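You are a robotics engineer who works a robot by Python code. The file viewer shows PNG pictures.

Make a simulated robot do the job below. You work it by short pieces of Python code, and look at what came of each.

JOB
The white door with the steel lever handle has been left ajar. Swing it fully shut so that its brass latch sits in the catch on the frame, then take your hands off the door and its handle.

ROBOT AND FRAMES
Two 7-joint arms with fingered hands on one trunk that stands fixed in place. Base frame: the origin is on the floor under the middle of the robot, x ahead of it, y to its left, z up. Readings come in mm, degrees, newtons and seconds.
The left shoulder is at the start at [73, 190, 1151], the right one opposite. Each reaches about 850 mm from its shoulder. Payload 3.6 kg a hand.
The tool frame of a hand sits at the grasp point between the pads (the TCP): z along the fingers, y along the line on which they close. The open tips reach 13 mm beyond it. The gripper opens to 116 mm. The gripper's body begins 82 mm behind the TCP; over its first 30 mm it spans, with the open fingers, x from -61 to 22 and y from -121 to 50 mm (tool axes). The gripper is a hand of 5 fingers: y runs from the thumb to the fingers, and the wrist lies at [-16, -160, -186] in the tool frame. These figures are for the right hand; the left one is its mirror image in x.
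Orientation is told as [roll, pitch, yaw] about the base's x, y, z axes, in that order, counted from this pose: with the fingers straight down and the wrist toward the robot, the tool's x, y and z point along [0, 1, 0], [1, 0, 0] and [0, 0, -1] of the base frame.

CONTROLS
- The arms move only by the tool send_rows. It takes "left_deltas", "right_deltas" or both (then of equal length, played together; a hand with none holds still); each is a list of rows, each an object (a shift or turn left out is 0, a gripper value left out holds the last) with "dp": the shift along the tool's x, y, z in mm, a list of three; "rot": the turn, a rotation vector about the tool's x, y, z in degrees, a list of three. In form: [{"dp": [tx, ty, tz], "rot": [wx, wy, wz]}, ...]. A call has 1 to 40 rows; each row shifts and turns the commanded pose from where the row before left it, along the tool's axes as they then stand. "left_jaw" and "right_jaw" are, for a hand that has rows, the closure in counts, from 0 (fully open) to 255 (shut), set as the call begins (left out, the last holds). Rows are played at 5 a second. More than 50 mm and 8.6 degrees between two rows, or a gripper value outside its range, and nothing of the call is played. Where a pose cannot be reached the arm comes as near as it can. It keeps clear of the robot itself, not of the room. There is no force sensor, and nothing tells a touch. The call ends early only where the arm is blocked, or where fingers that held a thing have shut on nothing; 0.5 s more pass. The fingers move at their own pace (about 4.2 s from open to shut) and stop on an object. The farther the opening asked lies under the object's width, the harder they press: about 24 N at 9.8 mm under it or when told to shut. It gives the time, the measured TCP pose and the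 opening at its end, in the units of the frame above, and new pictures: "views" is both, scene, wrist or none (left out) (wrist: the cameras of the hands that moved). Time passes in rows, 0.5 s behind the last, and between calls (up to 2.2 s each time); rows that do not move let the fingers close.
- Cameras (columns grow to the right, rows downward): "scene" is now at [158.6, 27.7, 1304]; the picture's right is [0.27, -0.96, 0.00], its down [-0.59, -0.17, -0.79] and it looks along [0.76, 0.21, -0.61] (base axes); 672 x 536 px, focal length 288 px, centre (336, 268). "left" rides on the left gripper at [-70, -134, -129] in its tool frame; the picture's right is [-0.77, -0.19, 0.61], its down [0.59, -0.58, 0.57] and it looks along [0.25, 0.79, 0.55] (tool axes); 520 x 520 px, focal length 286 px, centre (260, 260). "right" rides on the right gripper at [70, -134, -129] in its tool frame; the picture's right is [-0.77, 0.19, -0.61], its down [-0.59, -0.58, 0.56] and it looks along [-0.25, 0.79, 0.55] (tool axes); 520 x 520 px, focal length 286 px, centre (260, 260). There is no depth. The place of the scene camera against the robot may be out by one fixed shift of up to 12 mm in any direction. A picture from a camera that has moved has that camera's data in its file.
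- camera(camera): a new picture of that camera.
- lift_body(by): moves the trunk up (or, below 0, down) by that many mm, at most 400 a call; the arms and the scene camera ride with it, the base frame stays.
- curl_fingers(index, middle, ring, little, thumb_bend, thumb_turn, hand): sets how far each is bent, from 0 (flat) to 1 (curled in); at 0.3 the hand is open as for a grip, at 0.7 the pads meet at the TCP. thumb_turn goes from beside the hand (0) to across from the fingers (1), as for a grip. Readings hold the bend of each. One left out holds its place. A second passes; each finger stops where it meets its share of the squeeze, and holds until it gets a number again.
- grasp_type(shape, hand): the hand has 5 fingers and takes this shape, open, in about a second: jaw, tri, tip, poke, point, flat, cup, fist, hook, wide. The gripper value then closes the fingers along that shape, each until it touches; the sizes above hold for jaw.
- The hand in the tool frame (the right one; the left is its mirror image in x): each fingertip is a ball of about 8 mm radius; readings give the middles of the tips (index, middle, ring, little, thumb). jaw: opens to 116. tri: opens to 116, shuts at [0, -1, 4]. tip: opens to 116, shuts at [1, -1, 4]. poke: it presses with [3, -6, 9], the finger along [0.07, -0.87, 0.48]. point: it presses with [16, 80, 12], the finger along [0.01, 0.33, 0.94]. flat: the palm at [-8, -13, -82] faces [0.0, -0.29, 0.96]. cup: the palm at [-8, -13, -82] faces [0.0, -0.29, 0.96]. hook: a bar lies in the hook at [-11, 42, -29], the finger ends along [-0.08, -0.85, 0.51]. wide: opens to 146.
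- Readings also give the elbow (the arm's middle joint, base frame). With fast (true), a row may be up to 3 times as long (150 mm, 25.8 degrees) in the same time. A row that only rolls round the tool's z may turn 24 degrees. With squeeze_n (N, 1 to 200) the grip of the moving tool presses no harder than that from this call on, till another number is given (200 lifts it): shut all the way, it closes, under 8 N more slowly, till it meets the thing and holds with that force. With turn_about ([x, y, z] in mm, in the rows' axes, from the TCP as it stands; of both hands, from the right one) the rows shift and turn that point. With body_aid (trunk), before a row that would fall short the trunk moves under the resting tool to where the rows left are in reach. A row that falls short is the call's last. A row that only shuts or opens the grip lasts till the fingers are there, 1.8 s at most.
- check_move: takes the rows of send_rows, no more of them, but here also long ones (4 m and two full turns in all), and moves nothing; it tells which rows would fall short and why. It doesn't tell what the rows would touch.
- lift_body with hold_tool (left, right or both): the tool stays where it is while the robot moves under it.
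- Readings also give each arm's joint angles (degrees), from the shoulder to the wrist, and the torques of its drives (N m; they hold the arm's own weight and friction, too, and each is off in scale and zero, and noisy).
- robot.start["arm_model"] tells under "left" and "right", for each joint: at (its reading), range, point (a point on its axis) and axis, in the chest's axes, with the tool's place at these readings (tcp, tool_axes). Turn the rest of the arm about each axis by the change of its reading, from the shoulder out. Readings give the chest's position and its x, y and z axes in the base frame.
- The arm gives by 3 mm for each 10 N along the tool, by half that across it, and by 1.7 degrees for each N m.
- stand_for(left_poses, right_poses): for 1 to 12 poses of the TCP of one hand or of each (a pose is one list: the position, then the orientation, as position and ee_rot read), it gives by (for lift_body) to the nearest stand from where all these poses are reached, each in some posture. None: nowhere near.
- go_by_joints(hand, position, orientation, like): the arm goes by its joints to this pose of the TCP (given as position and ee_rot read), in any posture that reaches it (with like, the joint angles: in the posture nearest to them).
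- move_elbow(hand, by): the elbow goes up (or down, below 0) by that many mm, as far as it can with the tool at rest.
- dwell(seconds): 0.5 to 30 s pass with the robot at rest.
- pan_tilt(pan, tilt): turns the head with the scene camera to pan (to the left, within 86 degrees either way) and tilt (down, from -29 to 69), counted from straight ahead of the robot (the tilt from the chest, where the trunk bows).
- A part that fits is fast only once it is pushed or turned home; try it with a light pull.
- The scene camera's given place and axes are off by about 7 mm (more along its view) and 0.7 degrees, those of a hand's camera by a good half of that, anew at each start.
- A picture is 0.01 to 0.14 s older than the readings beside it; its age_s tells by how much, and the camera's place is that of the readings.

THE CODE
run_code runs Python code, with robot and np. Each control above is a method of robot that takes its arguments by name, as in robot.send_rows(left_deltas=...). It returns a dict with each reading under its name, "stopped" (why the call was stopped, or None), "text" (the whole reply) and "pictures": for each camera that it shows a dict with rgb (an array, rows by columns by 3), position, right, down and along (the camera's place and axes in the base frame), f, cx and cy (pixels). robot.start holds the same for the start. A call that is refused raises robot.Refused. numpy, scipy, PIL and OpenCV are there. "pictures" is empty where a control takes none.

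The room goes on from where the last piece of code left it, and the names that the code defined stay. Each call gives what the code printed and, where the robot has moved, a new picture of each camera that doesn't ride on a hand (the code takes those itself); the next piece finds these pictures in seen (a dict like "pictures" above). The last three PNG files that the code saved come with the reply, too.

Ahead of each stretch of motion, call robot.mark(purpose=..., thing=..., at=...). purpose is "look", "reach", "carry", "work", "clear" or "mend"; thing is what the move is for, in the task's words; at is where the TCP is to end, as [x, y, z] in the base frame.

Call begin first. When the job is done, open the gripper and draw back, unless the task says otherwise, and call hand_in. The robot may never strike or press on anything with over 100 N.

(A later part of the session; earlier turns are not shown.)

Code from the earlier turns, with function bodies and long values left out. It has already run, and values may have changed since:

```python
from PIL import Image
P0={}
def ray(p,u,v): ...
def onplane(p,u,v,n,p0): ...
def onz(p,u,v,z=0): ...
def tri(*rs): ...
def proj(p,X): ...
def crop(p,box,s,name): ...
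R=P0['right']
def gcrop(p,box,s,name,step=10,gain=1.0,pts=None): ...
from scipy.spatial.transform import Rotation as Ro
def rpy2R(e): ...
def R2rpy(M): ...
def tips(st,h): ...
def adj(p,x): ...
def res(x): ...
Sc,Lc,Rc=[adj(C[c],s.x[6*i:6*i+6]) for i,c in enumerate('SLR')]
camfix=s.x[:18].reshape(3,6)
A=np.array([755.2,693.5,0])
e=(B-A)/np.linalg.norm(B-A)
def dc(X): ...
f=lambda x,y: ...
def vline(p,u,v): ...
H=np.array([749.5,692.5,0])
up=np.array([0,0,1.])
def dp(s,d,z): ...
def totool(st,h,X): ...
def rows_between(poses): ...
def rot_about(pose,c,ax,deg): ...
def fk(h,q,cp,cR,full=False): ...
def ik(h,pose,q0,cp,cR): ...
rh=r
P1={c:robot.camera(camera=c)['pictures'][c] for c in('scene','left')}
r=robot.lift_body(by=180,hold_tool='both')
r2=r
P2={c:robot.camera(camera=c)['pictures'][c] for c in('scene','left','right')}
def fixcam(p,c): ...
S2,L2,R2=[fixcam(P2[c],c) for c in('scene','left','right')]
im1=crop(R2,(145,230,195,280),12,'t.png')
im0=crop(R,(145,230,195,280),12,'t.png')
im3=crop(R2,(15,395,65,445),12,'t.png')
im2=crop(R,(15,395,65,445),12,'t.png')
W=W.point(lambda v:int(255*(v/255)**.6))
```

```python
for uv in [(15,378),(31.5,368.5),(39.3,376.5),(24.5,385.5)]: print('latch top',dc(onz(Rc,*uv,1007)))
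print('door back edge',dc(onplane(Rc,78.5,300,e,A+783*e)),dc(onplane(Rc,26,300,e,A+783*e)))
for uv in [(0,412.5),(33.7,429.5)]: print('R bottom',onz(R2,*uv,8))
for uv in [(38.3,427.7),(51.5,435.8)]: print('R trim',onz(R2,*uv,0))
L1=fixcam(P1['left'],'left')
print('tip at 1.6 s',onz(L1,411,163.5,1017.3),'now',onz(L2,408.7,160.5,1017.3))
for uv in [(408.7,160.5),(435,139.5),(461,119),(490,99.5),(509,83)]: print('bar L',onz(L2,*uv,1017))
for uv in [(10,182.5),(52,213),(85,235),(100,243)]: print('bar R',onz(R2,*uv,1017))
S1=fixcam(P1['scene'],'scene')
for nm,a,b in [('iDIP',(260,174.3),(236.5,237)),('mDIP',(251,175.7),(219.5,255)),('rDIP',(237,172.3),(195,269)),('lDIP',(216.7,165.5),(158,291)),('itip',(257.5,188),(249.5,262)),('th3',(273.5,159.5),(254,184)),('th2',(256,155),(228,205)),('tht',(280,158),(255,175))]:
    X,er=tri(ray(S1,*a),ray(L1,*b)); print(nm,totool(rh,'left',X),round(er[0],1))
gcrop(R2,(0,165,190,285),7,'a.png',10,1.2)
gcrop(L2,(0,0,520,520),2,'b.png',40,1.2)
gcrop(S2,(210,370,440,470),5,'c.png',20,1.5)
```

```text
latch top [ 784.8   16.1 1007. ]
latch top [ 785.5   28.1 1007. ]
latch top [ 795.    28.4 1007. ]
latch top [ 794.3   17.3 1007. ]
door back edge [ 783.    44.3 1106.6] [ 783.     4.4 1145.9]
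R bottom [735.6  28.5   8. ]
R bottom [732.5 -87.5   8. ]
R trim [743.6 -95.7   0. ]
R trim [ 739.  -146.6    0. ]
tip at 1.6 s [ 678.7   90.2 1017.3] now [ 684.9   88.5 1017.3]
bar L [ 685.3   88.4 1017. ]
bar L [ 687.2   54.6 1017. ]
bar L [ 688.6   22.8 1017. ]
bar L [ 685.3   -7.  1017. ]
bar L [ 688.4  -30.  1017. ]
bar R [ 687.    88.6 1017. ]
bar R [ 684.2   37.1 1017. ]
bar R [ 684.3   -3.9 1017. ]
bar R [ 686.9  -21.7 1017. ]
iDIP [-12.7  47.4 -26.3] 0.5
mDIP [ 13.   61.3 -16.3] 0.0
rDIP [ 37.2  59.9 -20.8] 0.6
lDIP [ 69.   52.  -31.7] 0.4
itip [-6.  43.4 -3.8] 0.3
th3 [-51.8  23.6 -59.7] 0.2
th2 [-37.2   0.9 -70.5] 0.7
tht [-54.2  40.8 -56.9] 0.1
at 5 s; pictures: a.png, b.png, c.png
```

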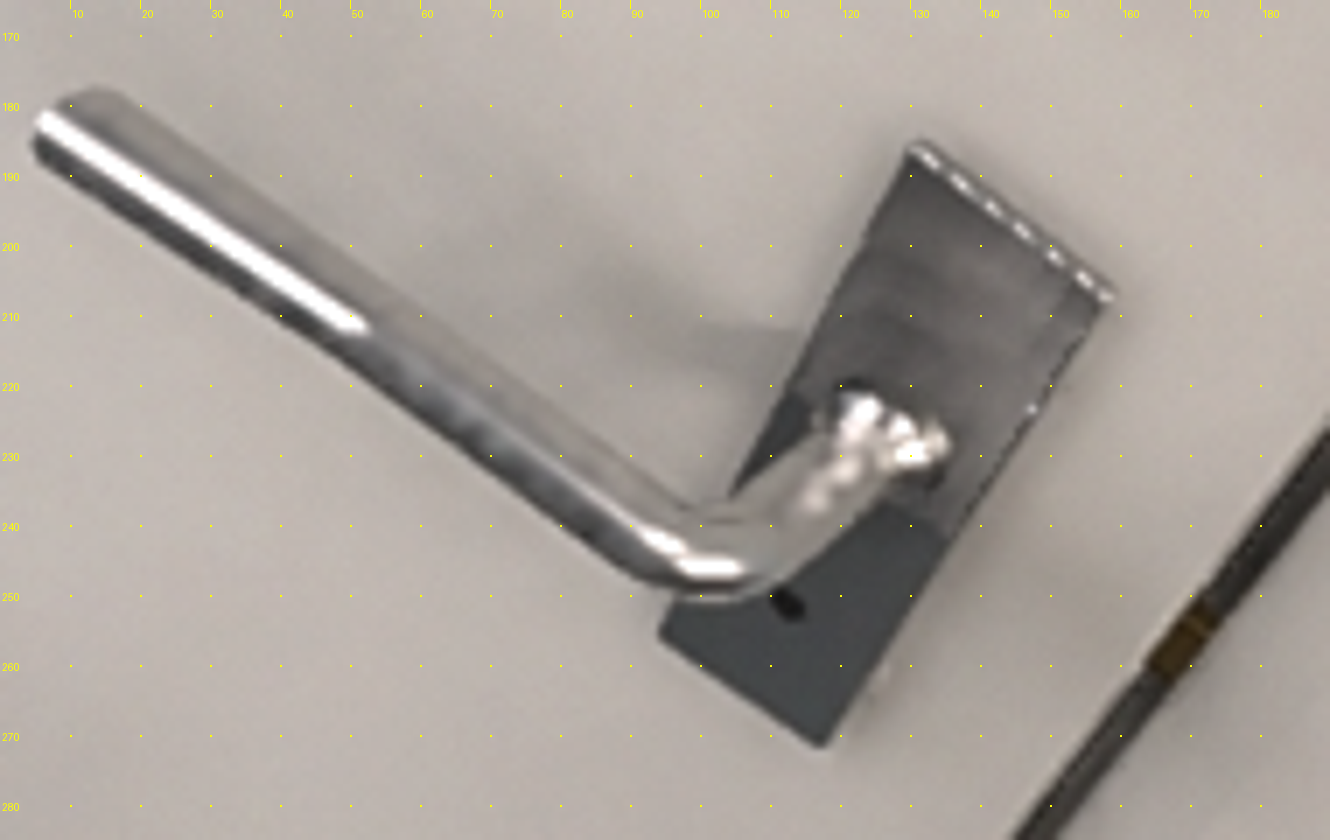

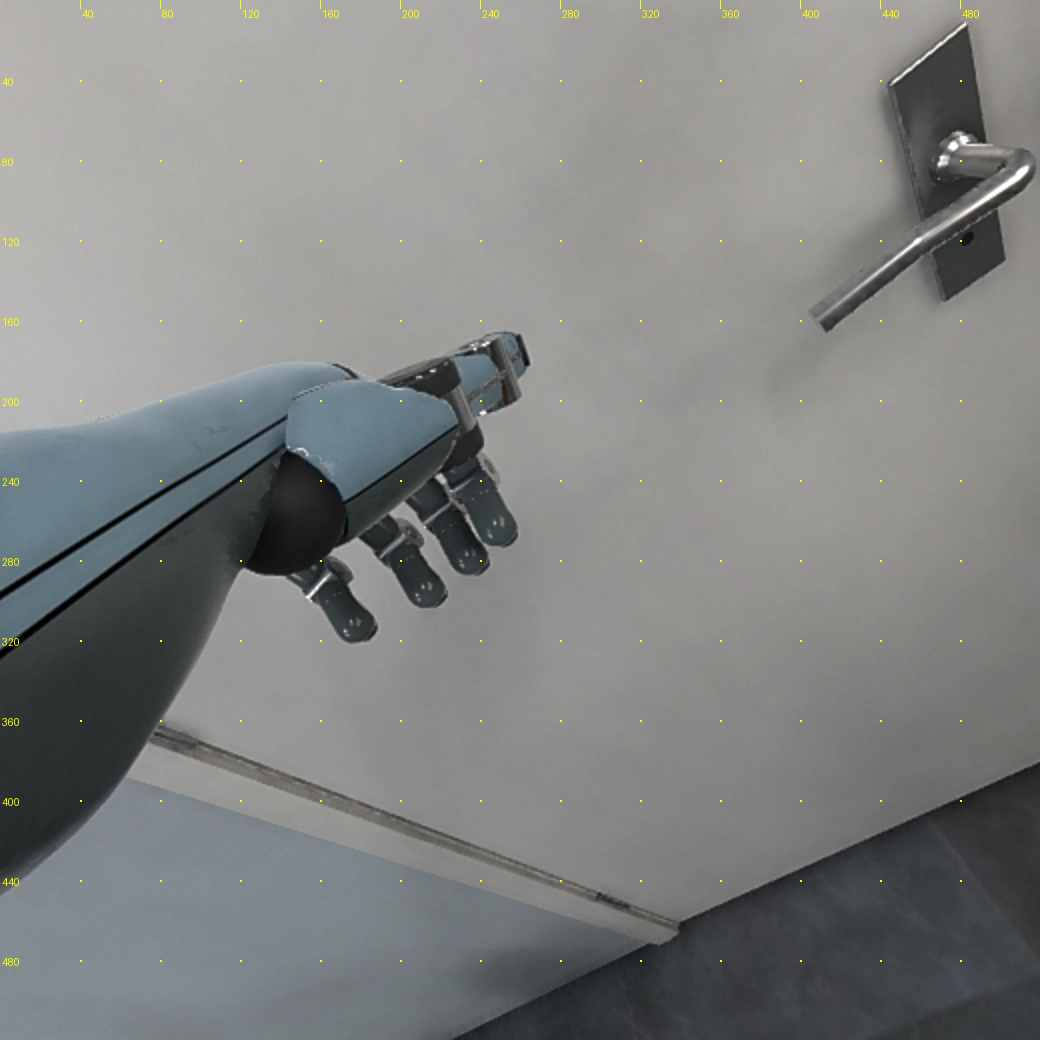

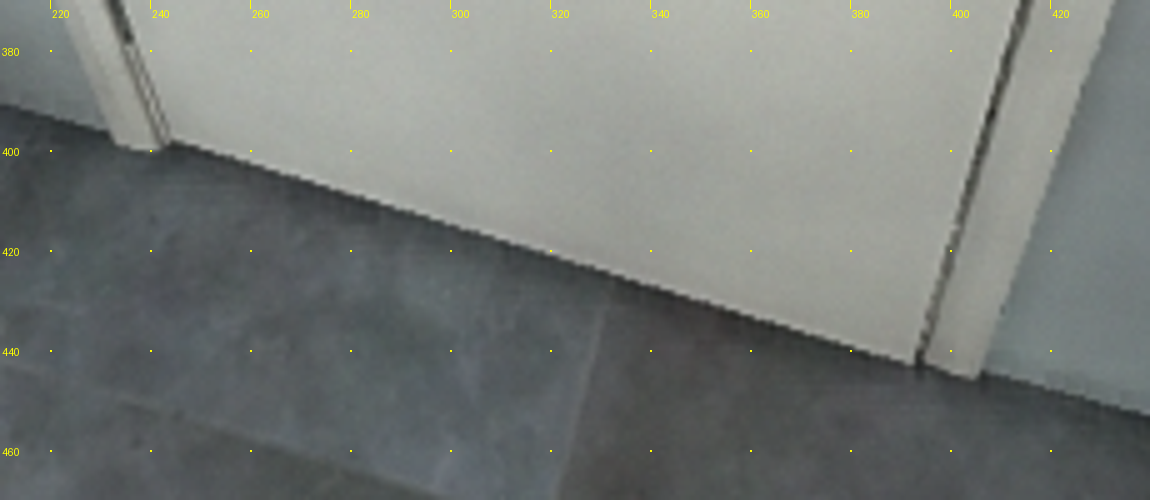

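```python
from scipy.spatial.transform import Slerp
yaw=-1.5
n2=np.array([np.cos(np.radians(yaw)),np.sin(np.radians(yaw)),0]); 
SP2=np.array([735,-28,1016.7])
Mg=Ro.from_rotvec(n2*np.radians(-12)).as_matrix()@rpy2R([0,-45,yaw])
nest=np.array([31,38.9,-45.2]); barp=np.array([686.3,81,1017])
G=(barp-Mg@nest,Mg); PRE=(G[0]+np.array([0,27,62]),Mg)
print(G[0],R2rpy(Mg),PRE[0])
cur=(np.array([532.8,274.0,1110.6]),rpy2R([0,0.05,0]))
def ease(N): t=np.arange(N+1)/N; return 0.5-0.5*np.cos(np.pi*t)
def path(a,b,N,ctrl=None):
    sl=Slerp([0,1],Ro.from_matrix([a[1],b[1]])); c=(a[0]+b[0])/2 if ctrl is None else np.array(ctrl)
    return [((1-t)**2*a[0]+2*t*(1-t)*c+t*t*b[0],sl(min(t,1)).as_matrix()) for t in ease(N)]
hp=np.array([[-8,34,-10],[11,40,-3],[30,32,-8.6],[50,16,-24.6],[-49,45,-55],[-9,52,-20],[11,58,-13],[31,51,-17],[11,68,-53]])
pa=path(cur,PRE,13,ctrl=PRE[0]+[-25,55,60])
for p,M in pa:
    X=p+hp@M.T; print(p,'door gap',round((735.6+(X[:,1]-28)*0.028-X[:,0]-9).min(),1),'low',round(X[:,2].min()-8,1))
print(G[0]+hp@Mg.T)
pr=[rot_about(G,SP2,n2,-a) for a in (15,30,45)]
ps=pa+[G]+pr+[rot_about(pr[-1],H,up,2),rot_about(G,H,up,2),rot_about(PRE,H,up,2)]
print(robot.check_move(left_deltas=rows_between(ps))['text'])
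```

```text
[689.6  38.2 965.3] [-16.7 -43.8  10.2] [ 689.6   65.2 1027.3]
[ 532.8  274.  1110.6] door gap 132.9 low 1105.6
[ 536.6  269.6 1109.9] door gap 129.6 low 1105.3
[ 547.6  256.7 1107.8] door gap 120.2 low 1104.4
[ 564.3  236.9 1104.2] door gap 106.1 low 1102.7
[ 584.8  212.2 1098.8] door gap 89.3 low 1099.9
[ 606.8  185.  1091.7] door gap 71.8 low 1095.8
[ 628.1  157.9 1083. ] door gap 52.4 low 1090.1
[ 647.   132.7 1073. ] door gap 36.0 low 1082.5
[ 662.4  111.  1062.2] door gap 23.5 low 1073.2
[ 673.9   93.6 1051.5] door gap 15.0 low 1063.6
[ 681.7   80.6 1041.8] door gap 10.0 low 1053.3
[ 686.4   71.8 1034. ] door gap 7.5 low 1044.6
[ 688.9   66.8 1029. ] door gap 6.5 low 1038.9
[ 689.6   65.2 1027.3] door gap 6.2 low 1037.0
[[ 706.6   36.4  997.4]
 [ 716.2   54.6  992.7]
 [ 707.1   73.1  987.1]
 [ 685.    93.2  983. ]
 [ 681.7    5.2 1044.6]
 [ 712.3   39.4 1016.9]
 [ 722.    58.6 1012.1]
 [ 714.7   77.9 1005.9]
 [ 701.    66.5 1046.7]]
left hand would fall short: row 17, 18, 19 (row 17: joint 7 at its end (1 is at the shoulder); short by 18.0 mm and 12.0 degrees; another posture of the arm reaches the last pose; with body_aid the robot looks for a place from which the rows are in reach)
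left fingertips at the last pose, as now bent (base frame): [[728.0, 62.0, 1061.0], [737.0, 81.0, 1056.0], [727.0, 99.0, 1050.0], [704.0, 118.0, 1047.0], [703.0, 30.0, 1108.0]]
at 5 s; pictures: scene
```

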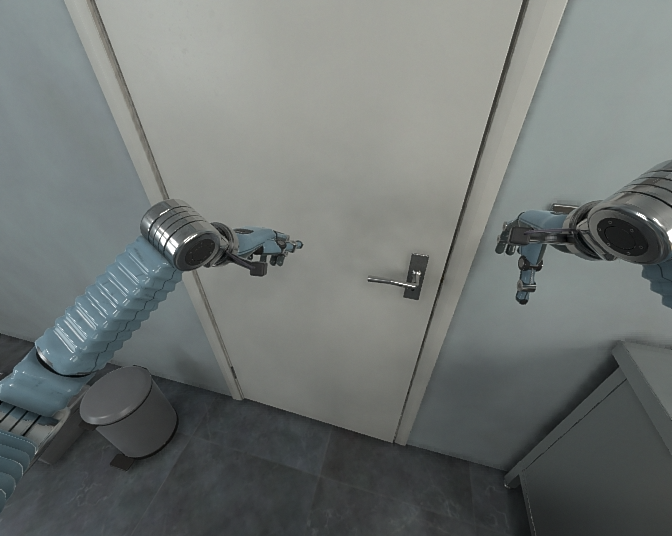

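```python
cp2=np.array(r2['chest position']);cR2=np.array(r2['chest axes']).T
for th in (20,25,30,35,40,45):
    Mg=Ro.from_rotvec(n2*np.radians(-12)).as_matrix()@rpy2R([0,-th,yaw])
    G=(barp-Mg@nest,Mg); PRE=(G[0]+np.array([0,27,62]),Mg)
    pa=path(cur,PRE,13,ctrl=PRE[0]+[-25,55,60])
    pr=[rot_about(G,SP2,n2,-a) for a in (5,10,15,20,25,30,35,40,45,50)]
    ps=pa+[G]+pr+[rot_about(pr[-1],H,up,2)]
    print(th,robot.check_move(left_deltas=rows_between(ps))['text'].split('\n')[0])
    q=np.array(r2['left_joint angles'])
    for i,p in enumerate(ps):
        q,er=ik('left',p,q,cp2,cR2)
        if i in (7,13,14,18,22,24): print('   ',i,q,round(er,1),fk('left',q,cp2,cR2,True)[2][3])
```

```text
20 every row is in reach
    7 [ 31.5  28.8 -19.6 105.3  11.2 -67.9  39.7] 0.0 [ 215.7  316.1 1104. ]
    13 [ 29.9  16.9 -23.2  91.6  -6.2 -48.4  48. ] 0.0 [ 209.1  255.7 1075.5]
    14 [ 27.8  10.5 -24.2  81.1 -16.2 -39.1  52.6] 0.0 [ 197.   223.  1061.9]
    18 [ 25.3   7.9 -19.9  74.5  -9.1 -24.2  60.4] 0.0 [ 184.4  213.2 1053.9]
    22 [ 25.4   5.4 -18.2  64.7  -0.1  -8.5  67.7] 0.0 [ 184.   200.3 1053. ]
    24 [ 26.6   4.4 -18.8  58.5   4.7  -0.2  72.2] 0.0 [ 189.2  193.3 1055.6]
25 every row is in reach
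    7 [ 30.   27.8 -19.6 105.2   7.8 -64.8  40.4] 0.0 [ 209.2  312.7 1097.3]
    13 [ 27.5  14.2 -22.1  90.  -14.2 -42.2  50.7] 0.0 [ 197.3  244.  1065.4]
    14 [ 25.6   6.8 -21.3  78.5 -26.3 -32.3  56.3] 0.0 [ 185.1  206.2 1053.8]
    18 [ 23.7   2.5 -15.1  71.4 -22.4 -18.2  65.5] 0.0 [ 174.5  187.6 1048. ]
    22 [ 24.3  -2.   -9.6  61.6 -16.5  -3.8  72.9] 0.0 [ 174.9  165.5 1049.4]
    24 [ 25.6  -3.8  -7.7  55.6 -12.8   3.5  76.6] 0.0 [ 179.9  155.4 1053.1]
30 left hand would fall short: row 24 (row 24: the arm would meet the robot's body; short by 7.0 mm and 5.0 degrees; another posture of the arm reaches the last pose; with body_aid the robot looks for a place from which the rows are in reach)
    7 [ 28.7  26.8 -19.6 105.    4.4 -61.6  41.1] 0.0 [ 203.   308.7 1090.8]
    13 [ 25.4  10.7 -19.9  87.5 -23.2 -35.4  53.8] 0.0 [ 185.8  227.8 1056.2]
    14 [ 23.7   1.5 -15.9  74.9 -39.  -24.2  60.6] 0.0 [ 173.3  181.8 1047.6]
    18 [ 22.8  -5.1  -6.1  67.3 -38.7 -10.2  70.4] 0.0 [ 165.5  151.3 1046.6]
    22 [ 24.7 -11.2   4.   57.4 -34.2   3.5  75.9] 0.0 [ 170.1  122.7 1054.5]
    24 [ 26.7 -13.1   8.   51.5 -30.6   9.9  78.5] 0.0 [ 177.   113.  1060.5]
35 left hand would fall short: row 23, 24, 25 (row 23: joint 7 at its end (1 is at the shoulder); short by 5.0 mm and 3.0 degrees; another posture of the arm reaches the last pose; with body_aid the robot looks for a place from which the rows are in reach)
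    7 [ 27.4  25.6 -19.5 104.5   0.8 -58.3  41.9] 0.0 [ 196.9  304.  1084.5]
    13 [ 23.4   5.8 -16.   84.3 -33.9 -27.6  57.3] 0.0 [ 174.6  205.1 1048.3]
    14 [ 22.2  -8.4  -2.9  70.4 -55.7 -11.7  62.5] 0.0 [ 160.7  135.8 1047.1]
    18 [ 24.5 -17.3  13.6  62.2 -55.    3.2  67.2] 0.0 [ 162.4   95.6 1059. ]
    22 [ 28.9 -20.8  24.4  51.9 -46.7  14.   70.3] 0.0 [ 175.8   79.6 1072. ]
    24 [ 31.5 -21.3  28.3  45.9 -42.2  18.9  72.7] 0.0 [ 185.    76.6 1078.5]
40 left hand would fall short: row 22, 23, 24, 25 (row 22: joint 7 at its end (1 is at the shoulder); short by 4.0 mm and 3.0 degrees; the last pose is in reach with the trunk moved by -100.0 mm; with body_aid the robot looks for a place from which the rows are in reach)
    7 [ 26.1  24.2 -19.3 103.8  -2.8 -54.9  42.7] 0.0 [ 191.1  298.5 1078.4]
    13 [ 21.9  -1.5  -8.5  80.1 -47.3 -17.5  60.9] 0.0 [ 163.8  170.4 1043.8]
    14 [ 25.7   3.1 -21.7  65.  -83.3 -23.8 109.1] 0.0 [ 183.2  185.9 1052.5]
    18 [ 28.9   3.7 -28.1  55.7 -93.3 -28.3 145.7] 0.0 [ 197.6  183.6 1060.6]
    22 [ 33.6   3.7 -38.3  47.7 -89.8 -35.2 172. ] 5.0 [ 216.3  175.6 1072.9]
    24 [ 31.3  -0.1 -30.6  50.1 -89.7 -30.9 172. ] 17.7 [ 204.4  159.9 1066.5]
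45 left hand would fall short: row 21, 22, 23, 24, 25 (row 21: joint 7 at its end (1 is at the shoulder); short by 5.0 mm and 3.0 degrees; the last pose is in reach with the trunk moved by -100.0 mm; with body_aid the robot looks for a place from which the rows are in reach)
    7 [ 25.   22.8 -18.9 102.9  -6.6 -51.4  43.6] 0.0 [ 185.5  292.2 1072.5]
    13 [ 22.6 -15.2   9.8  75.2 -60.1  -0.7  55.7] 0.0 [ 156.5  106.2 1052.8]
    14 [ 28.8 -23.   28.1  58.2 -39.8  17.2  21.2] 0.0 [ 171.7   70.1 1074.2]
    18 [ 32.8 -22.8  33.5  47.1 -30.3  24.4  28.3] 0.0 [ 187.1   70.1 1082.7]
    22 [ 38.5 -21.4  38.4  32.8 -21.8  32.6  37. ] 0.0 [ 210.2   74.  1096. ]
    24 [ 42.9 -19.5  41.2  22.3 -17.6  38.3  41.6] 0.0 [ 229.1   80.  1107.7]
at 5 s; pictures: scene
```

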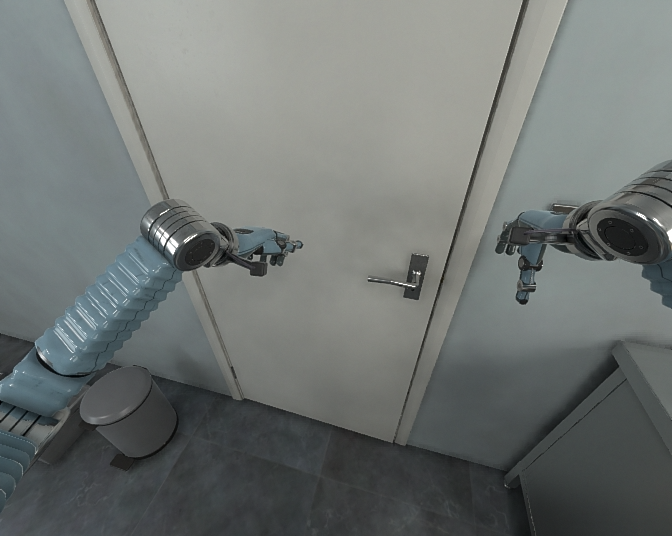

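```python
Mg=Ro.from_rotvec(n2*np.radians(-11)).as_matrix()@rpy2R([0,-25,yaw])
nest=np.array([31,35.9,-46.1])
G=(barp-Mg@nest,Mg); PRE=(G[0]+np.array([-0.5,68,8]),Mg)
pa=path(cur,PRE,14,ctrl=PRE[0]+[-20,85,12])
for p,M in pa[-5:]:
    X=p+hp@M.T; print(p,'door gap',round((735.6+(X[:,1]-28)*0.028-X[:,0]-9).min(),1),'thumb',X[4],'index',X[0])
pr=[rot_about(G,SP2,n2,-a) for a in (10,20,30,40,45)]
ck=robot.check_move(left_deltas=rows_between(pa+[G]+pr+[rot_about(pr[-1],H,up,2.2)]))['text']; print(ck)
def meas(r,h='left'): return (np.array(r[h+'_position']),rpy2R(r[h+'_ee_rot']))
def go(ps,**kw):
    global cmd,last
    r=robot.send_rows(left_deltas=rows_between(ps),**kw); cmd=ps[-1]; last=r; m=meas(r)
    print('stopped',r['stopped'],'cmd',cmd[0],'dev',m[0]-cmd[0],'rotdev',np.degrees(Ro.from_matrix(m[1]@cmd[1].T).as_rotvec()))
    for k in('t','left_bend','left_fingertips','left_joint angles','left_joint torques','chest position','right_position'): print(k,r[k])
    return r
def shots(): return [fixcam(robot.camera(camera=c)['pictures'][c],c) for c in('scene','left','right')]
if ck.startswith('every row'):
    robot.mark(purpose='reach',thing='steel lever handle',at=[float(v) for v in G[0]])
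    go(pa)
    S3,L3,R3=shots()
    gcrop(S3,(290,220,450,340),7,'a.png',10,1.3)
    gcrop(L3,(100,60,400,360),4,'b.png',20,1.3)
    gcrop(R3,(0,60,200,300),5,'c.png',20,1.2)
```

```text
[660.6 139.9 983.5] door gap 19.4 thumb [ 683.3  101.7 1057.5] index [ 689.   134.9 1005.6]
[666.1 126.6 979. ] door gap 14.6 thumb [ 686.3   89.5 1054.3] index [ 693.7  121.9 1002.1]
[669.4 116.5 976.5] door gap 11.8 thumb [ 687.7   80.3 1052.7] index [ 696.5  112.1 1000.4]
[671.2 110.2 975.3] door gap 10.5 thumb [ 688.2   74.6 1052.1] index [697.8 106.  999.7]
[671.7 108.1 975. ] door gap 10.1 thumb [ 688.3   72.7 1052. ] index [698.2 104.  999.5]
every row is in reach
left fingertips at the last pose, as now bent (base frame): [[724.0, -2.0, 956.0], [732.0, 6.0, 938.0], [723.0, 17.0, 923.0], [701.0, 35.0, 911.0], [714.0, 12.0, 1015.0]]
stopped None cmd [671.7 108.1 975. ] dev [-1.1  0.   0.5] rotdev [ 0.3 -0.1 -0.2]
t 8.2
left_bend [0.54, 0.49, 0.55, 0.67, 0.82, 0.14]
left_fingertips [[-8.3, 34.0, -10.2], [10.7, 40.2, -3.0], [29.9, 32.1, -8.6], [50.1, 15.9, -24.6], [-48.7, 44.9, -54.7]]
left_joint angles [22.4, 11.6, -14.4, 83.2, -11.9, -30.0, 40.9]
left_joint torques [10.14, 1.87, 1.54, 6.59, -0.44, 1.0, -0.2]
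chest position [6.8, 0.1, 1327.4]
right_position [570.4, -166.5, 1184.9]
at 8 s; pictures: scene, a.png, b.png, c.png
```

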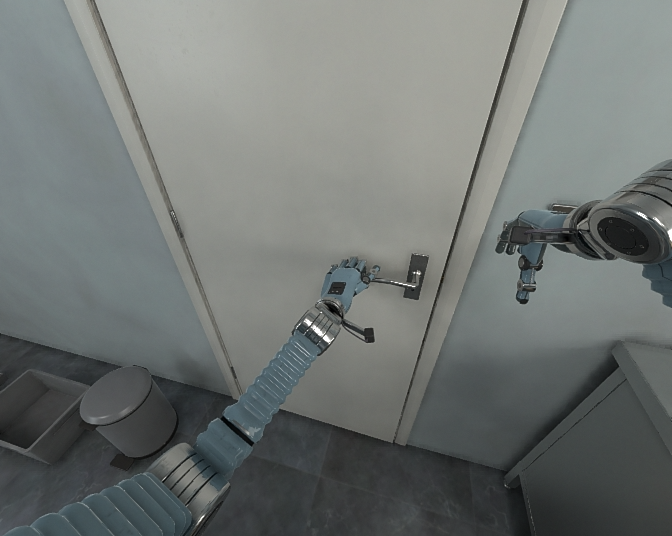

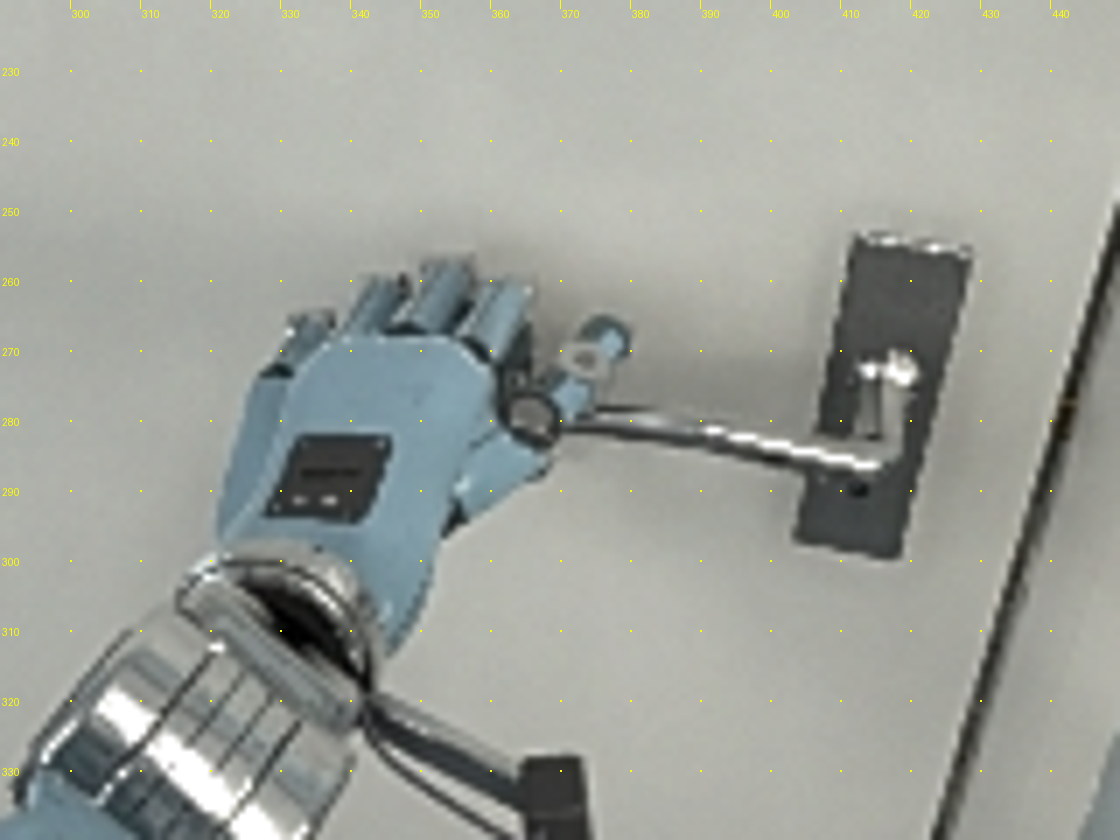

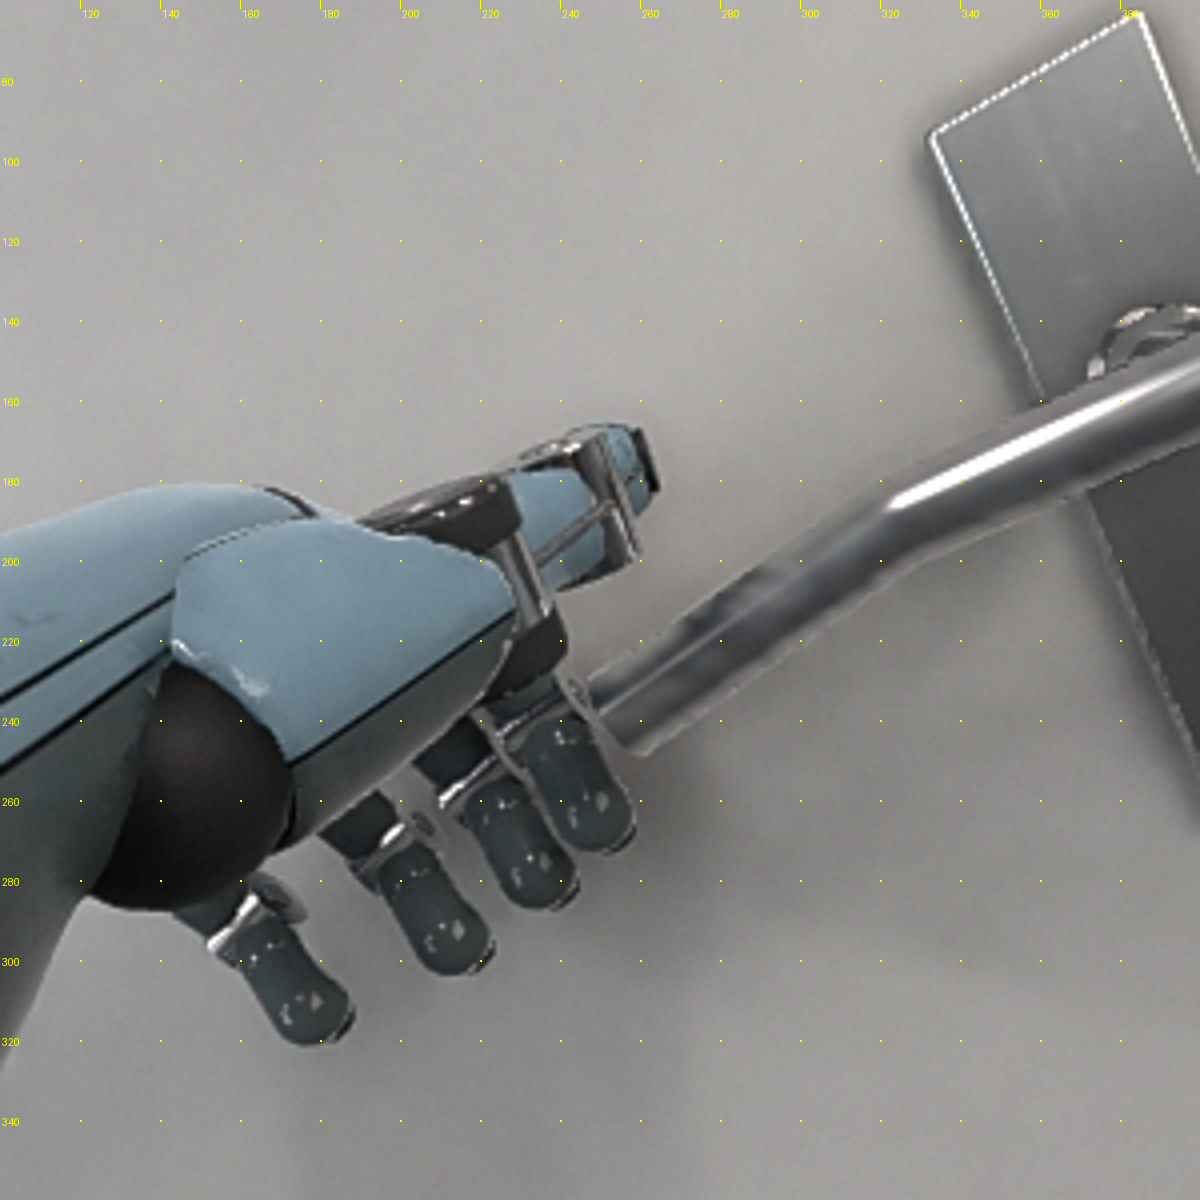

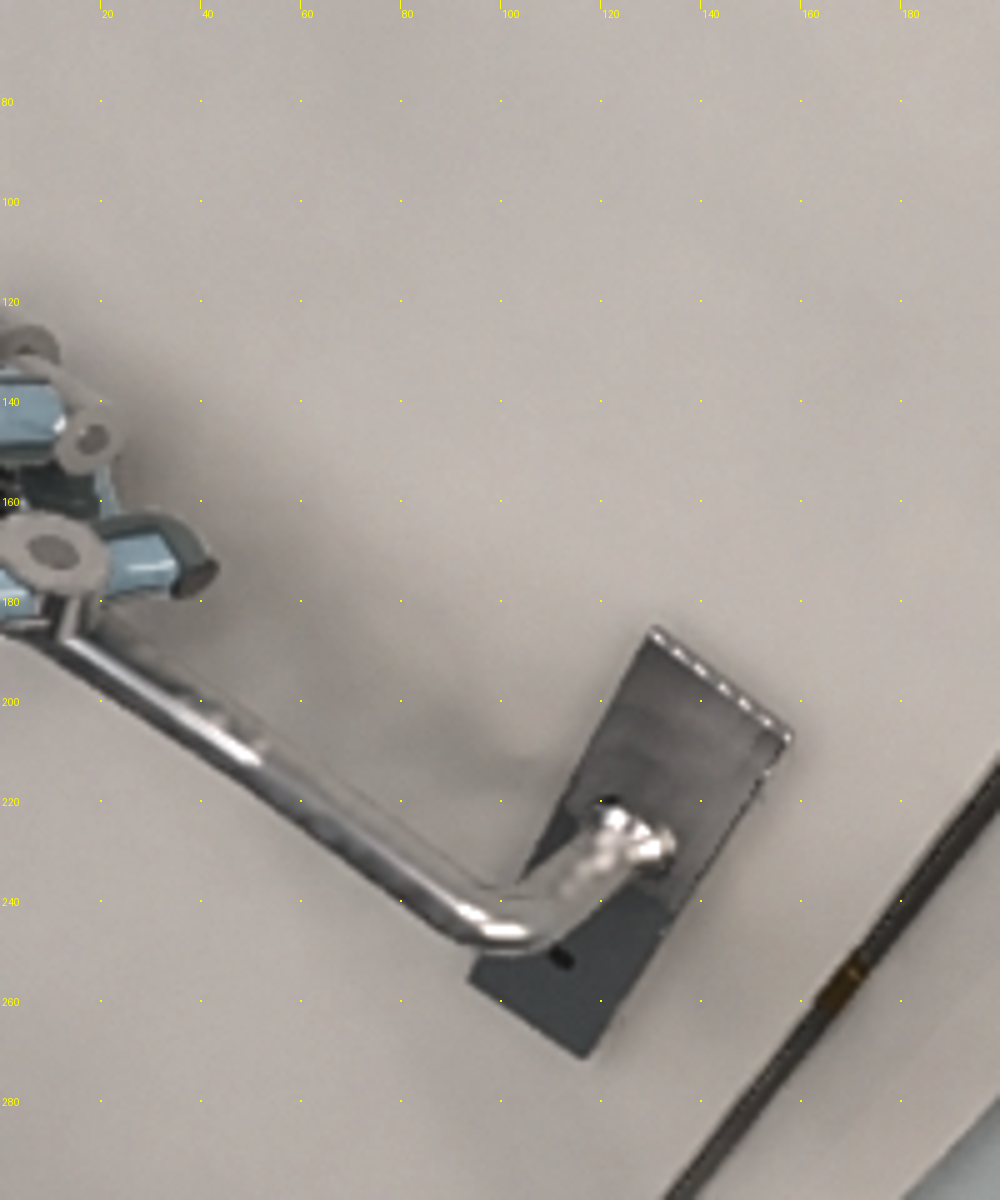

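```python
print('tip',tri(ray(L3,253,239),ray(L2,408.7,160.5),ray(R2,9.5,182.5)))
print('kink',tri(ray(L3,325,191),ray(L2,461,119),ray(R2,52,213)))
print('tl',tri(ray(L3,332.5,93.5),ray(L2,446,43),ray(R2,131,186)))
print('tr',tri(ray(L3,385.3,62.8),ray(L2,483.5,12),ray(R2,158,206.5)))
m=meas(last)
for nm,uv,x in [('iPIP',(18,147.5),-20),('mPIP',(5.5,130),1)]:
    X=onplane(R3,*uv,m[1][:,0],m[0]+x*m[1][:,0]); print(nm,X,totool(last,'left',X))
X,er=tri(ray(R3,18,147.5),ray(S3,365,263)); print(X,er,totool(last,'left',X))
X,er=tri(ray(R3,10.5,170),ray(S3,373.5,271)); print(X,er,totool(last,'left',X))
for nm,uv,x in [('iDIP',(243.5,232),-17),('rDIP',(205,266),24),('lDIP',(169,284),45)]:
    X=onplane(L3,*uv,m[1][:,0],m[0]+x*m[1][:,0]); print(nm,X,totool(last,'left',X))
print(tips(last,'left'))
gcrop(L3,(100,20,520,360),3,'b.png',20,1.3,pts=list(tips(last,'left'))+[[686,88.5,1017],[685,-28,1017],[731.5,-28,1016.7]])
```

```text
tip (array([ 685.7,   88.7, 1017.3]), [np.float64(0.669016311859718), np.float64(0.6056525140344567), np.float64(0.5977825986566346)])
kink (array([ 676. ,   32.1, 1025.8]), [np.float64(1.5750235614681118), np.float64(1.6289610951788442), np.float64(1.0501245656343032)])
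tl (array([ 732.4,   -9. , 1078.6]), [np.float64(1.2069734545902597), np.float64(1.6482903154955049), np.float64(0.8983002329218607)])
tr (array([ 730.6,  -48.6, 1078.9]), [np.float64(0.7392160874271103), np.float64(1.1389006953698229), np.float64(1.1780631189154718)])
iPIP [ 706.9  100.7 1049.4] [-20.   63.4 -49.2]
mPIP [ 715.2  122.3 1052. ] [  1.  73. -52.]
[ 712.2  104.6 1043.6] [np.float64(0.550020107875551), np.float64(0.5500201078757133)] [-14.9  65.9 -42.5]
[ 670.5   76.9 1054. ] [np.float64(0.290243543901849), np.float64(0.2902435439016905)] [-45.3  30.9 -64.3]
iDIP [ 713.6   98.3 1021.9] [-17.   57.9 -21.5]
rDIP [ 707.4  138.6 1013. ] [ 24.   50.6 -23.4]
lDIP [ 684.6  161.3 1016.9] [ 45.   32.8 -40.6]
[[ 697.   103.6 1000.3]
 [ 706.1  121.3  992.9]
 [ 697.   140.7  991. ]
 [ 676.2  162.6  994.7]
 [ 687.1   72.5 1051.9]]
at 8 s; pictures: b.png
```

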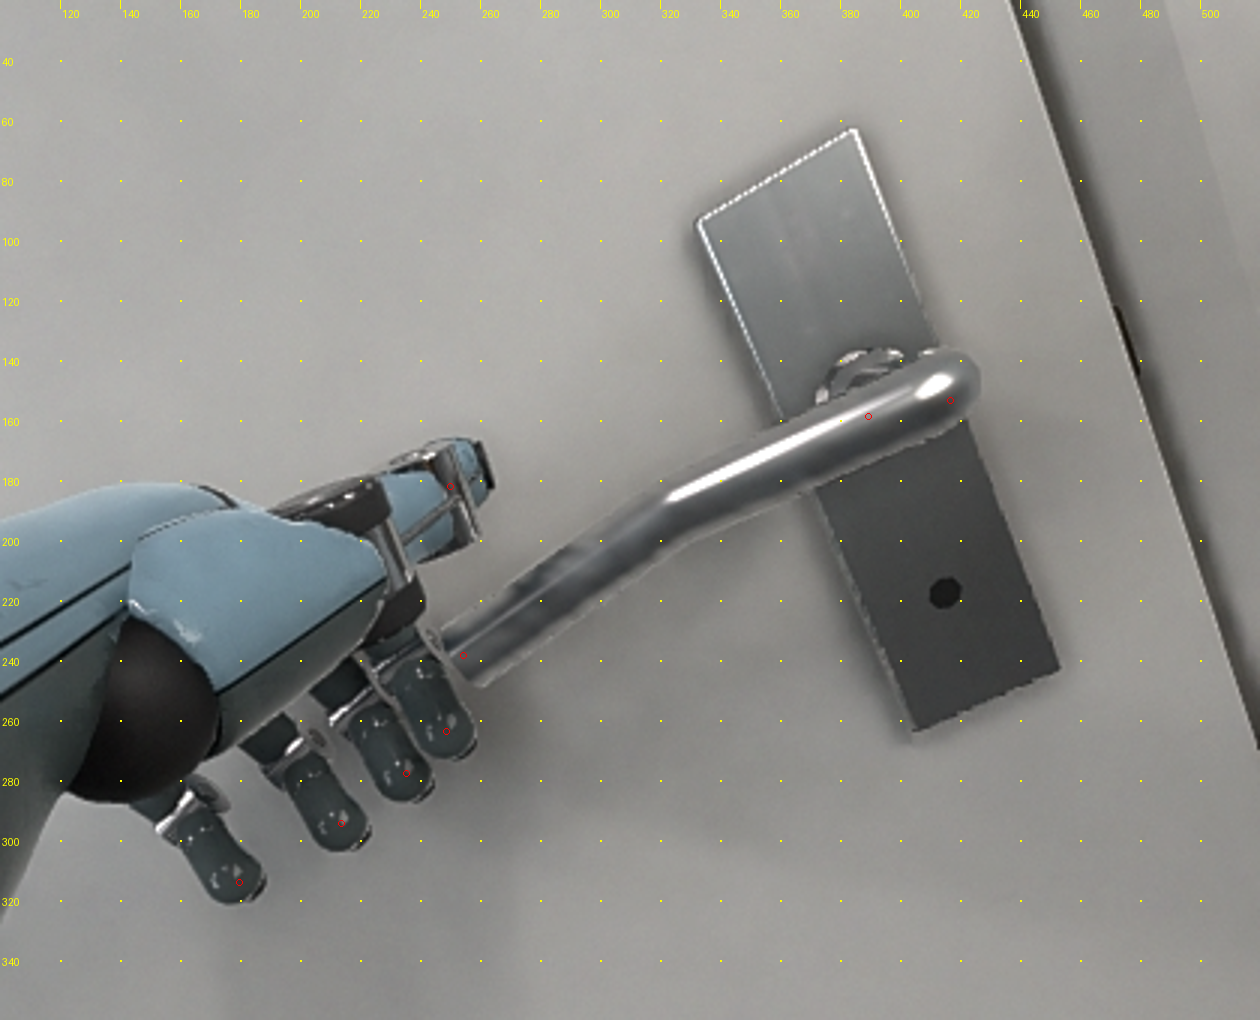

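```python
Mg=Ro.from_rotvec(n2*np.radians(-15)).as_matrix()@rpy2R([0,-25,yaw])
G=(barp-Mg@nest,Mg)
pa=path(cmd,G,7,ctrl=G[0]+[0,8,9])
pr=[rot_about(G,SP2,n2,-25*t) for t in ease(8)]
more=[rot_about(G,SP2,n2,-a) for a in (30,35,40,45)]
ck=robot.check_move(left_deltas=rows_between(pa+pr[1:]+more+[rot_about(more[-1],H,up,2.2)]))['text']; print(ck)
if ck.startswith('every row'):
    r=go(pa)
    S4,L4,R4=shots()
    if r['stopped'] is None and np.linalg.norm(meas(r)[0]-cmd[0])<3:
        robot.mark(purpose='work',thing='steel lever handle',at=[float(v) for v in pr[-1][0]])
        go(pr)
    S5,L5,R5=shots()
    gcrop(L4,(100,60,420,360),3,'a.png',20,1.3)
    gcrop(L5,(100,60,420,360),3,'b.png',20,1.3)
    gcrop(R5,(0,130,200,330),6,'c.png',20,1.2)
```

```text
every row is in reach
left fingertips at the last pose, as now bent (base frame): [[724.0, -1.0, 960.0], [732.0, 5.0, 941.0], [723.0, 16.0, 925.0], [701.0, 33.0, 912.0], [714.0, 17.0, 1018.0]]
stopped None cmd [672.1  36.7 970. ] dev [0.1 0.  1.4] rotdev [ 0.3 -0.2  0.3]
t 9.9
left_bend [0.54, 0.49, 0.55, 0.67, 0.82, 0.14]
left_fingertips [[-8.3, 34.0, -10.2], [10.7, 40.2, -3.0], [29.9, 32.1, -8.6], [50.1, 15.9, -24.6], [-48.7, 44.9, -54.7]]
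left_joint angles [27.7, 11.4, -27.3, 78.3, -27.1, -33.8, 67.4]
left_joint torques [10.66, 2.05, 1.07, 6.76, -0.82, 0.72, -0.16]
chest position [8.1, -0.1, 1329.7]
right_position [570.5, -166.4, 1185.1]
stopped None cmd [671.4  11.  947.8] dev [-0.9 -0.2  1.5] rotdev [ 0.2 -0.2 -0.3]
t 11.9
left_bend [0.54, 0.49, 0.55, 0.67, 0.82, 0.14]
left_fingertips [[-8.3, 34.0, -10.2], [10.7, 40.2, -3.0], [29.9, 32.1, -8.6], [50.1, 15.9, -24.6], [-48.7, 44.9, -54.7]]
left_joint angles [24.6, 4.4, -17.5, 68.9, -25.3, -14.5, 79.1]
left_joint torques [9.2, 0.34, -0.11, 6.47, -0.03, 0.5, -0.34]
chest position [7.8, -0.2, 1329.7]
right_position [570.2, -166.6, 1185.0]
at 12 s; pictures: scene, a.png, b.png, c.png
```

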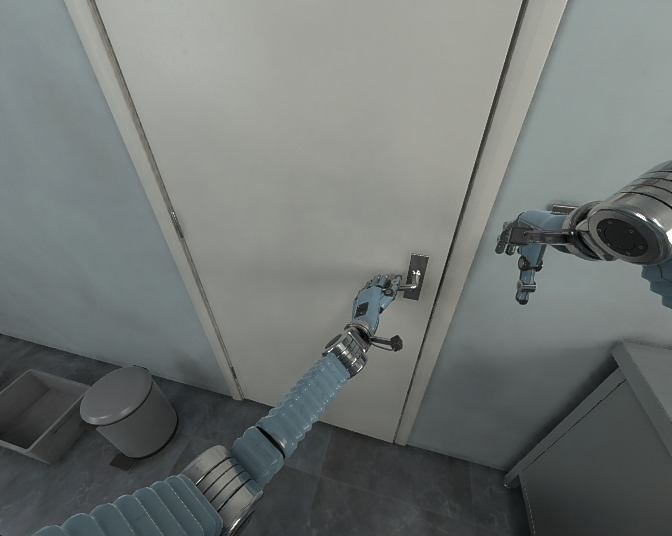

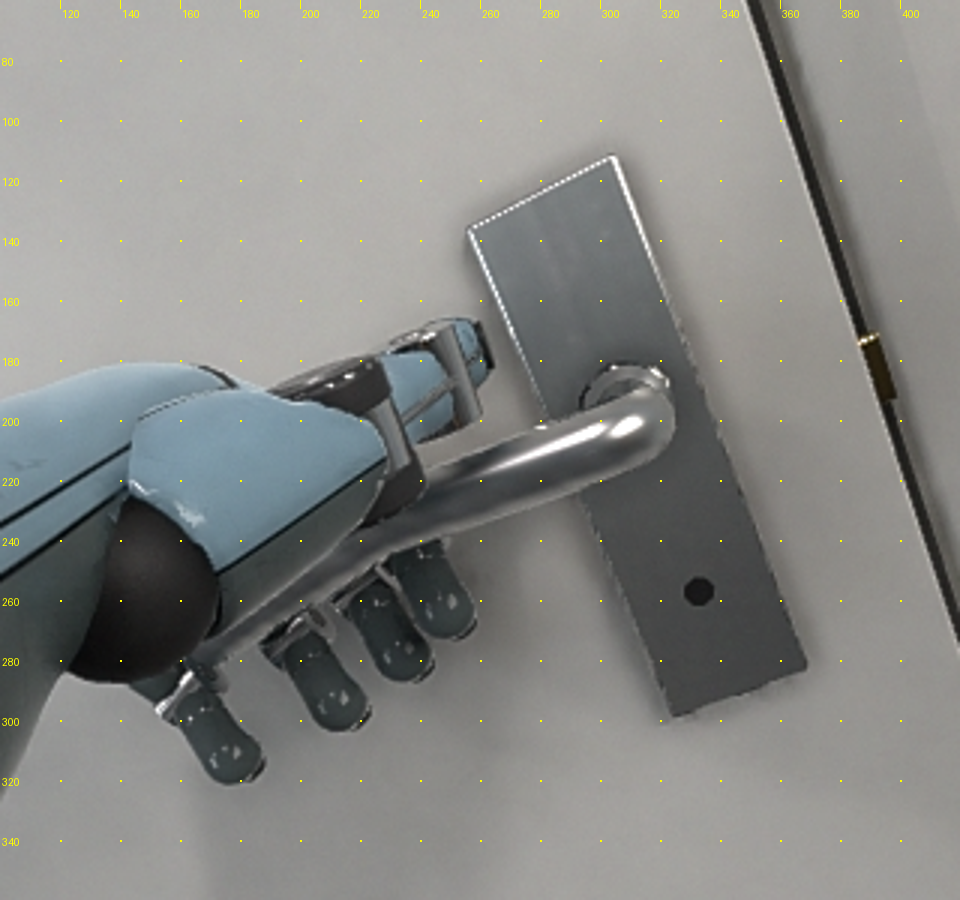

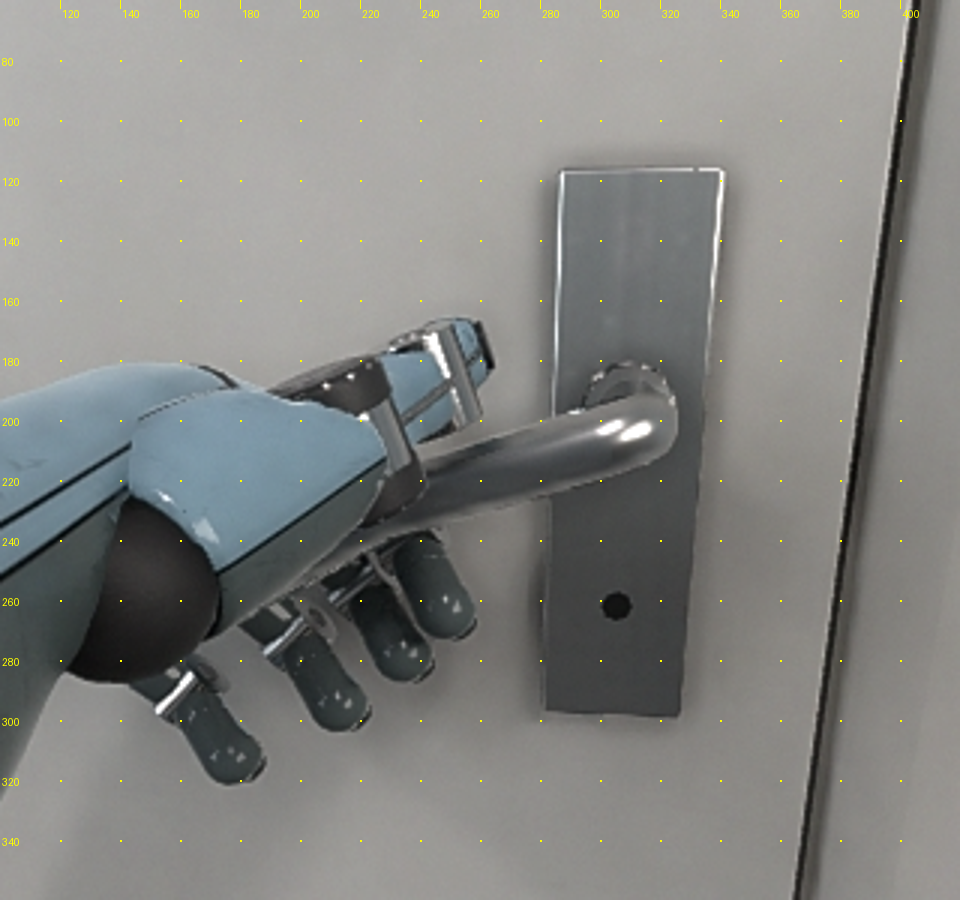

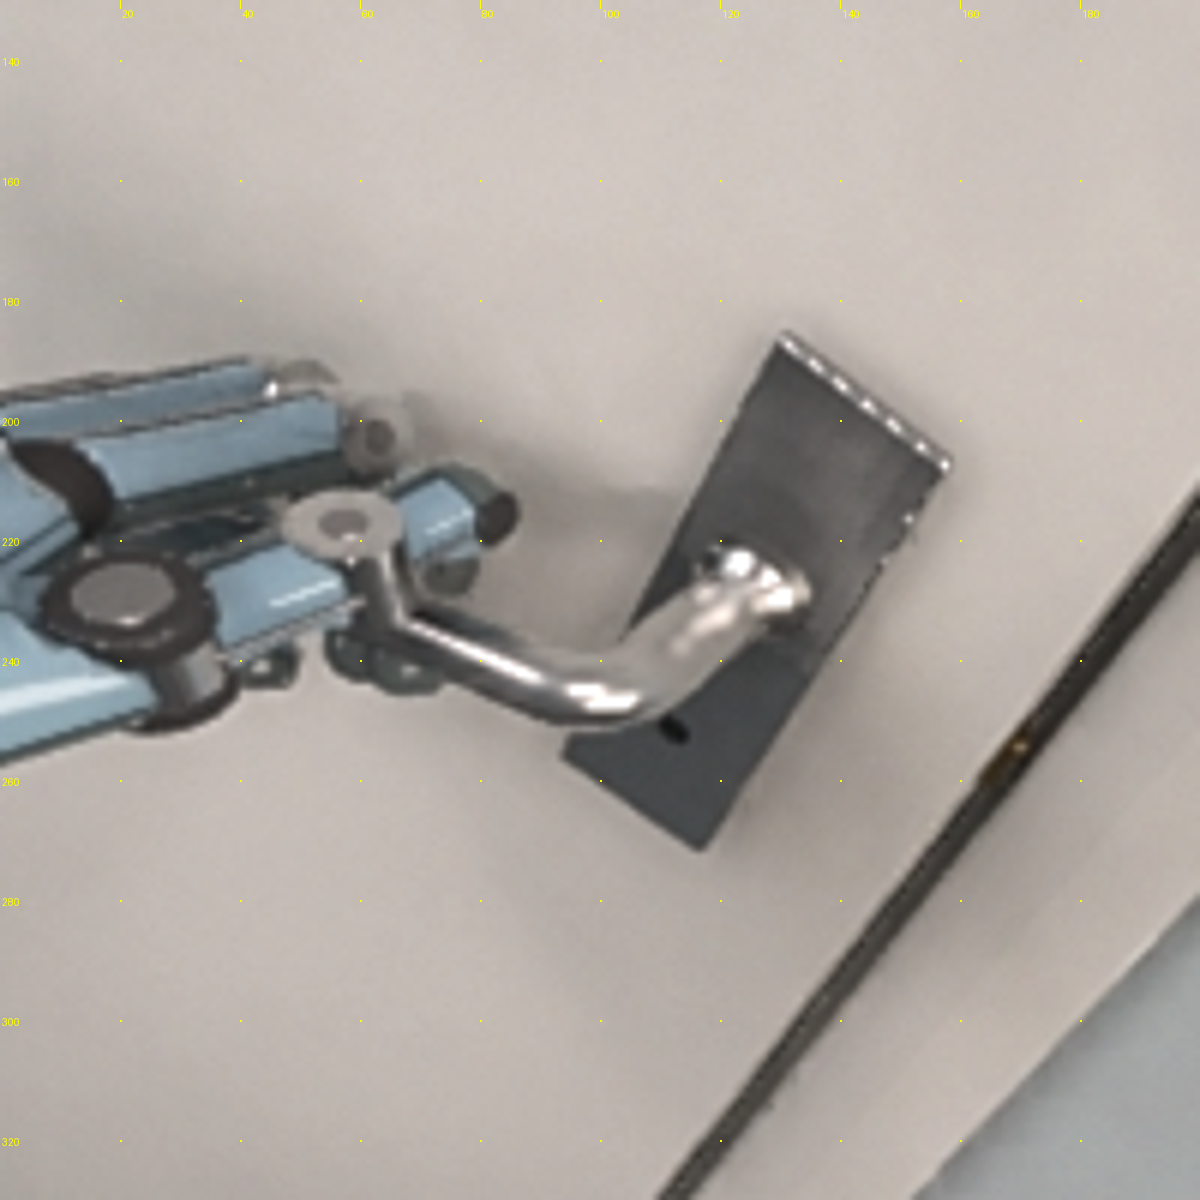

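```python
pr=[rot_about(G,SP2,n2,-25-9*t) for t in ease(4)]
robot.mark(purpose='work',thing='steel lever handle',at=[float(v) for v in pr[-1][0]])
go(pr)
S6,L6,R6=shots()
def strip(ps,box,s,name,g=.6):
    ims=[Image.fromarray(p['rgb']).crop(box).resize(((box[2]-box[0])*s,(box[3]-box[1])*s),Image.BICUBIC) for p in ps]
    W=Image.new('RGB',(sum(i.width for i in ims),ims[0].height))
    for k,i in enumerate(ims): W.paste(i,(k*i.width,0))
    W.point(lambda v:int(255*(v/255)**g)).save(name)
strip([R4,R5,R6],(153,240,185,272),14,'a.png')
gcrop(L6,(100,60,420,360),3,'b.png',20,1.3)
gcrop(R6,(0,130,200,330),6,'c.png',20,1.2)
```

```text
stopped None cmd [671.1  -0.2 942.8] dev [-0.8  0.9  1.5] rotdev [ 0.1 -0.2  0. ]
t 13.1
left_bend [0.54, 0.49, 0.55, 0.67, 0.82, 0.14]
left_fingertips [[-8.3, 34.0, -10.2], [10.7, 40.2, -3.0], [30.3, 30.8, -8.1], [50.1, 15.9, -24.6], [-48.7, 44.9, -54.7]]
left_joint angles [24.4, 1.0, -13.2, 64.5, -24.2, -7.5, 81.9]
left_joint torques [8.74, -1.44, -0.45, 6.42, -0.18, 0.66, -0.29]
chest position [7.8, -0.0, 1329.7]
right_position [570.2, -166.4, 1185.1]
at 13 s; pictures: scene, a.png, b.png, c.png
```

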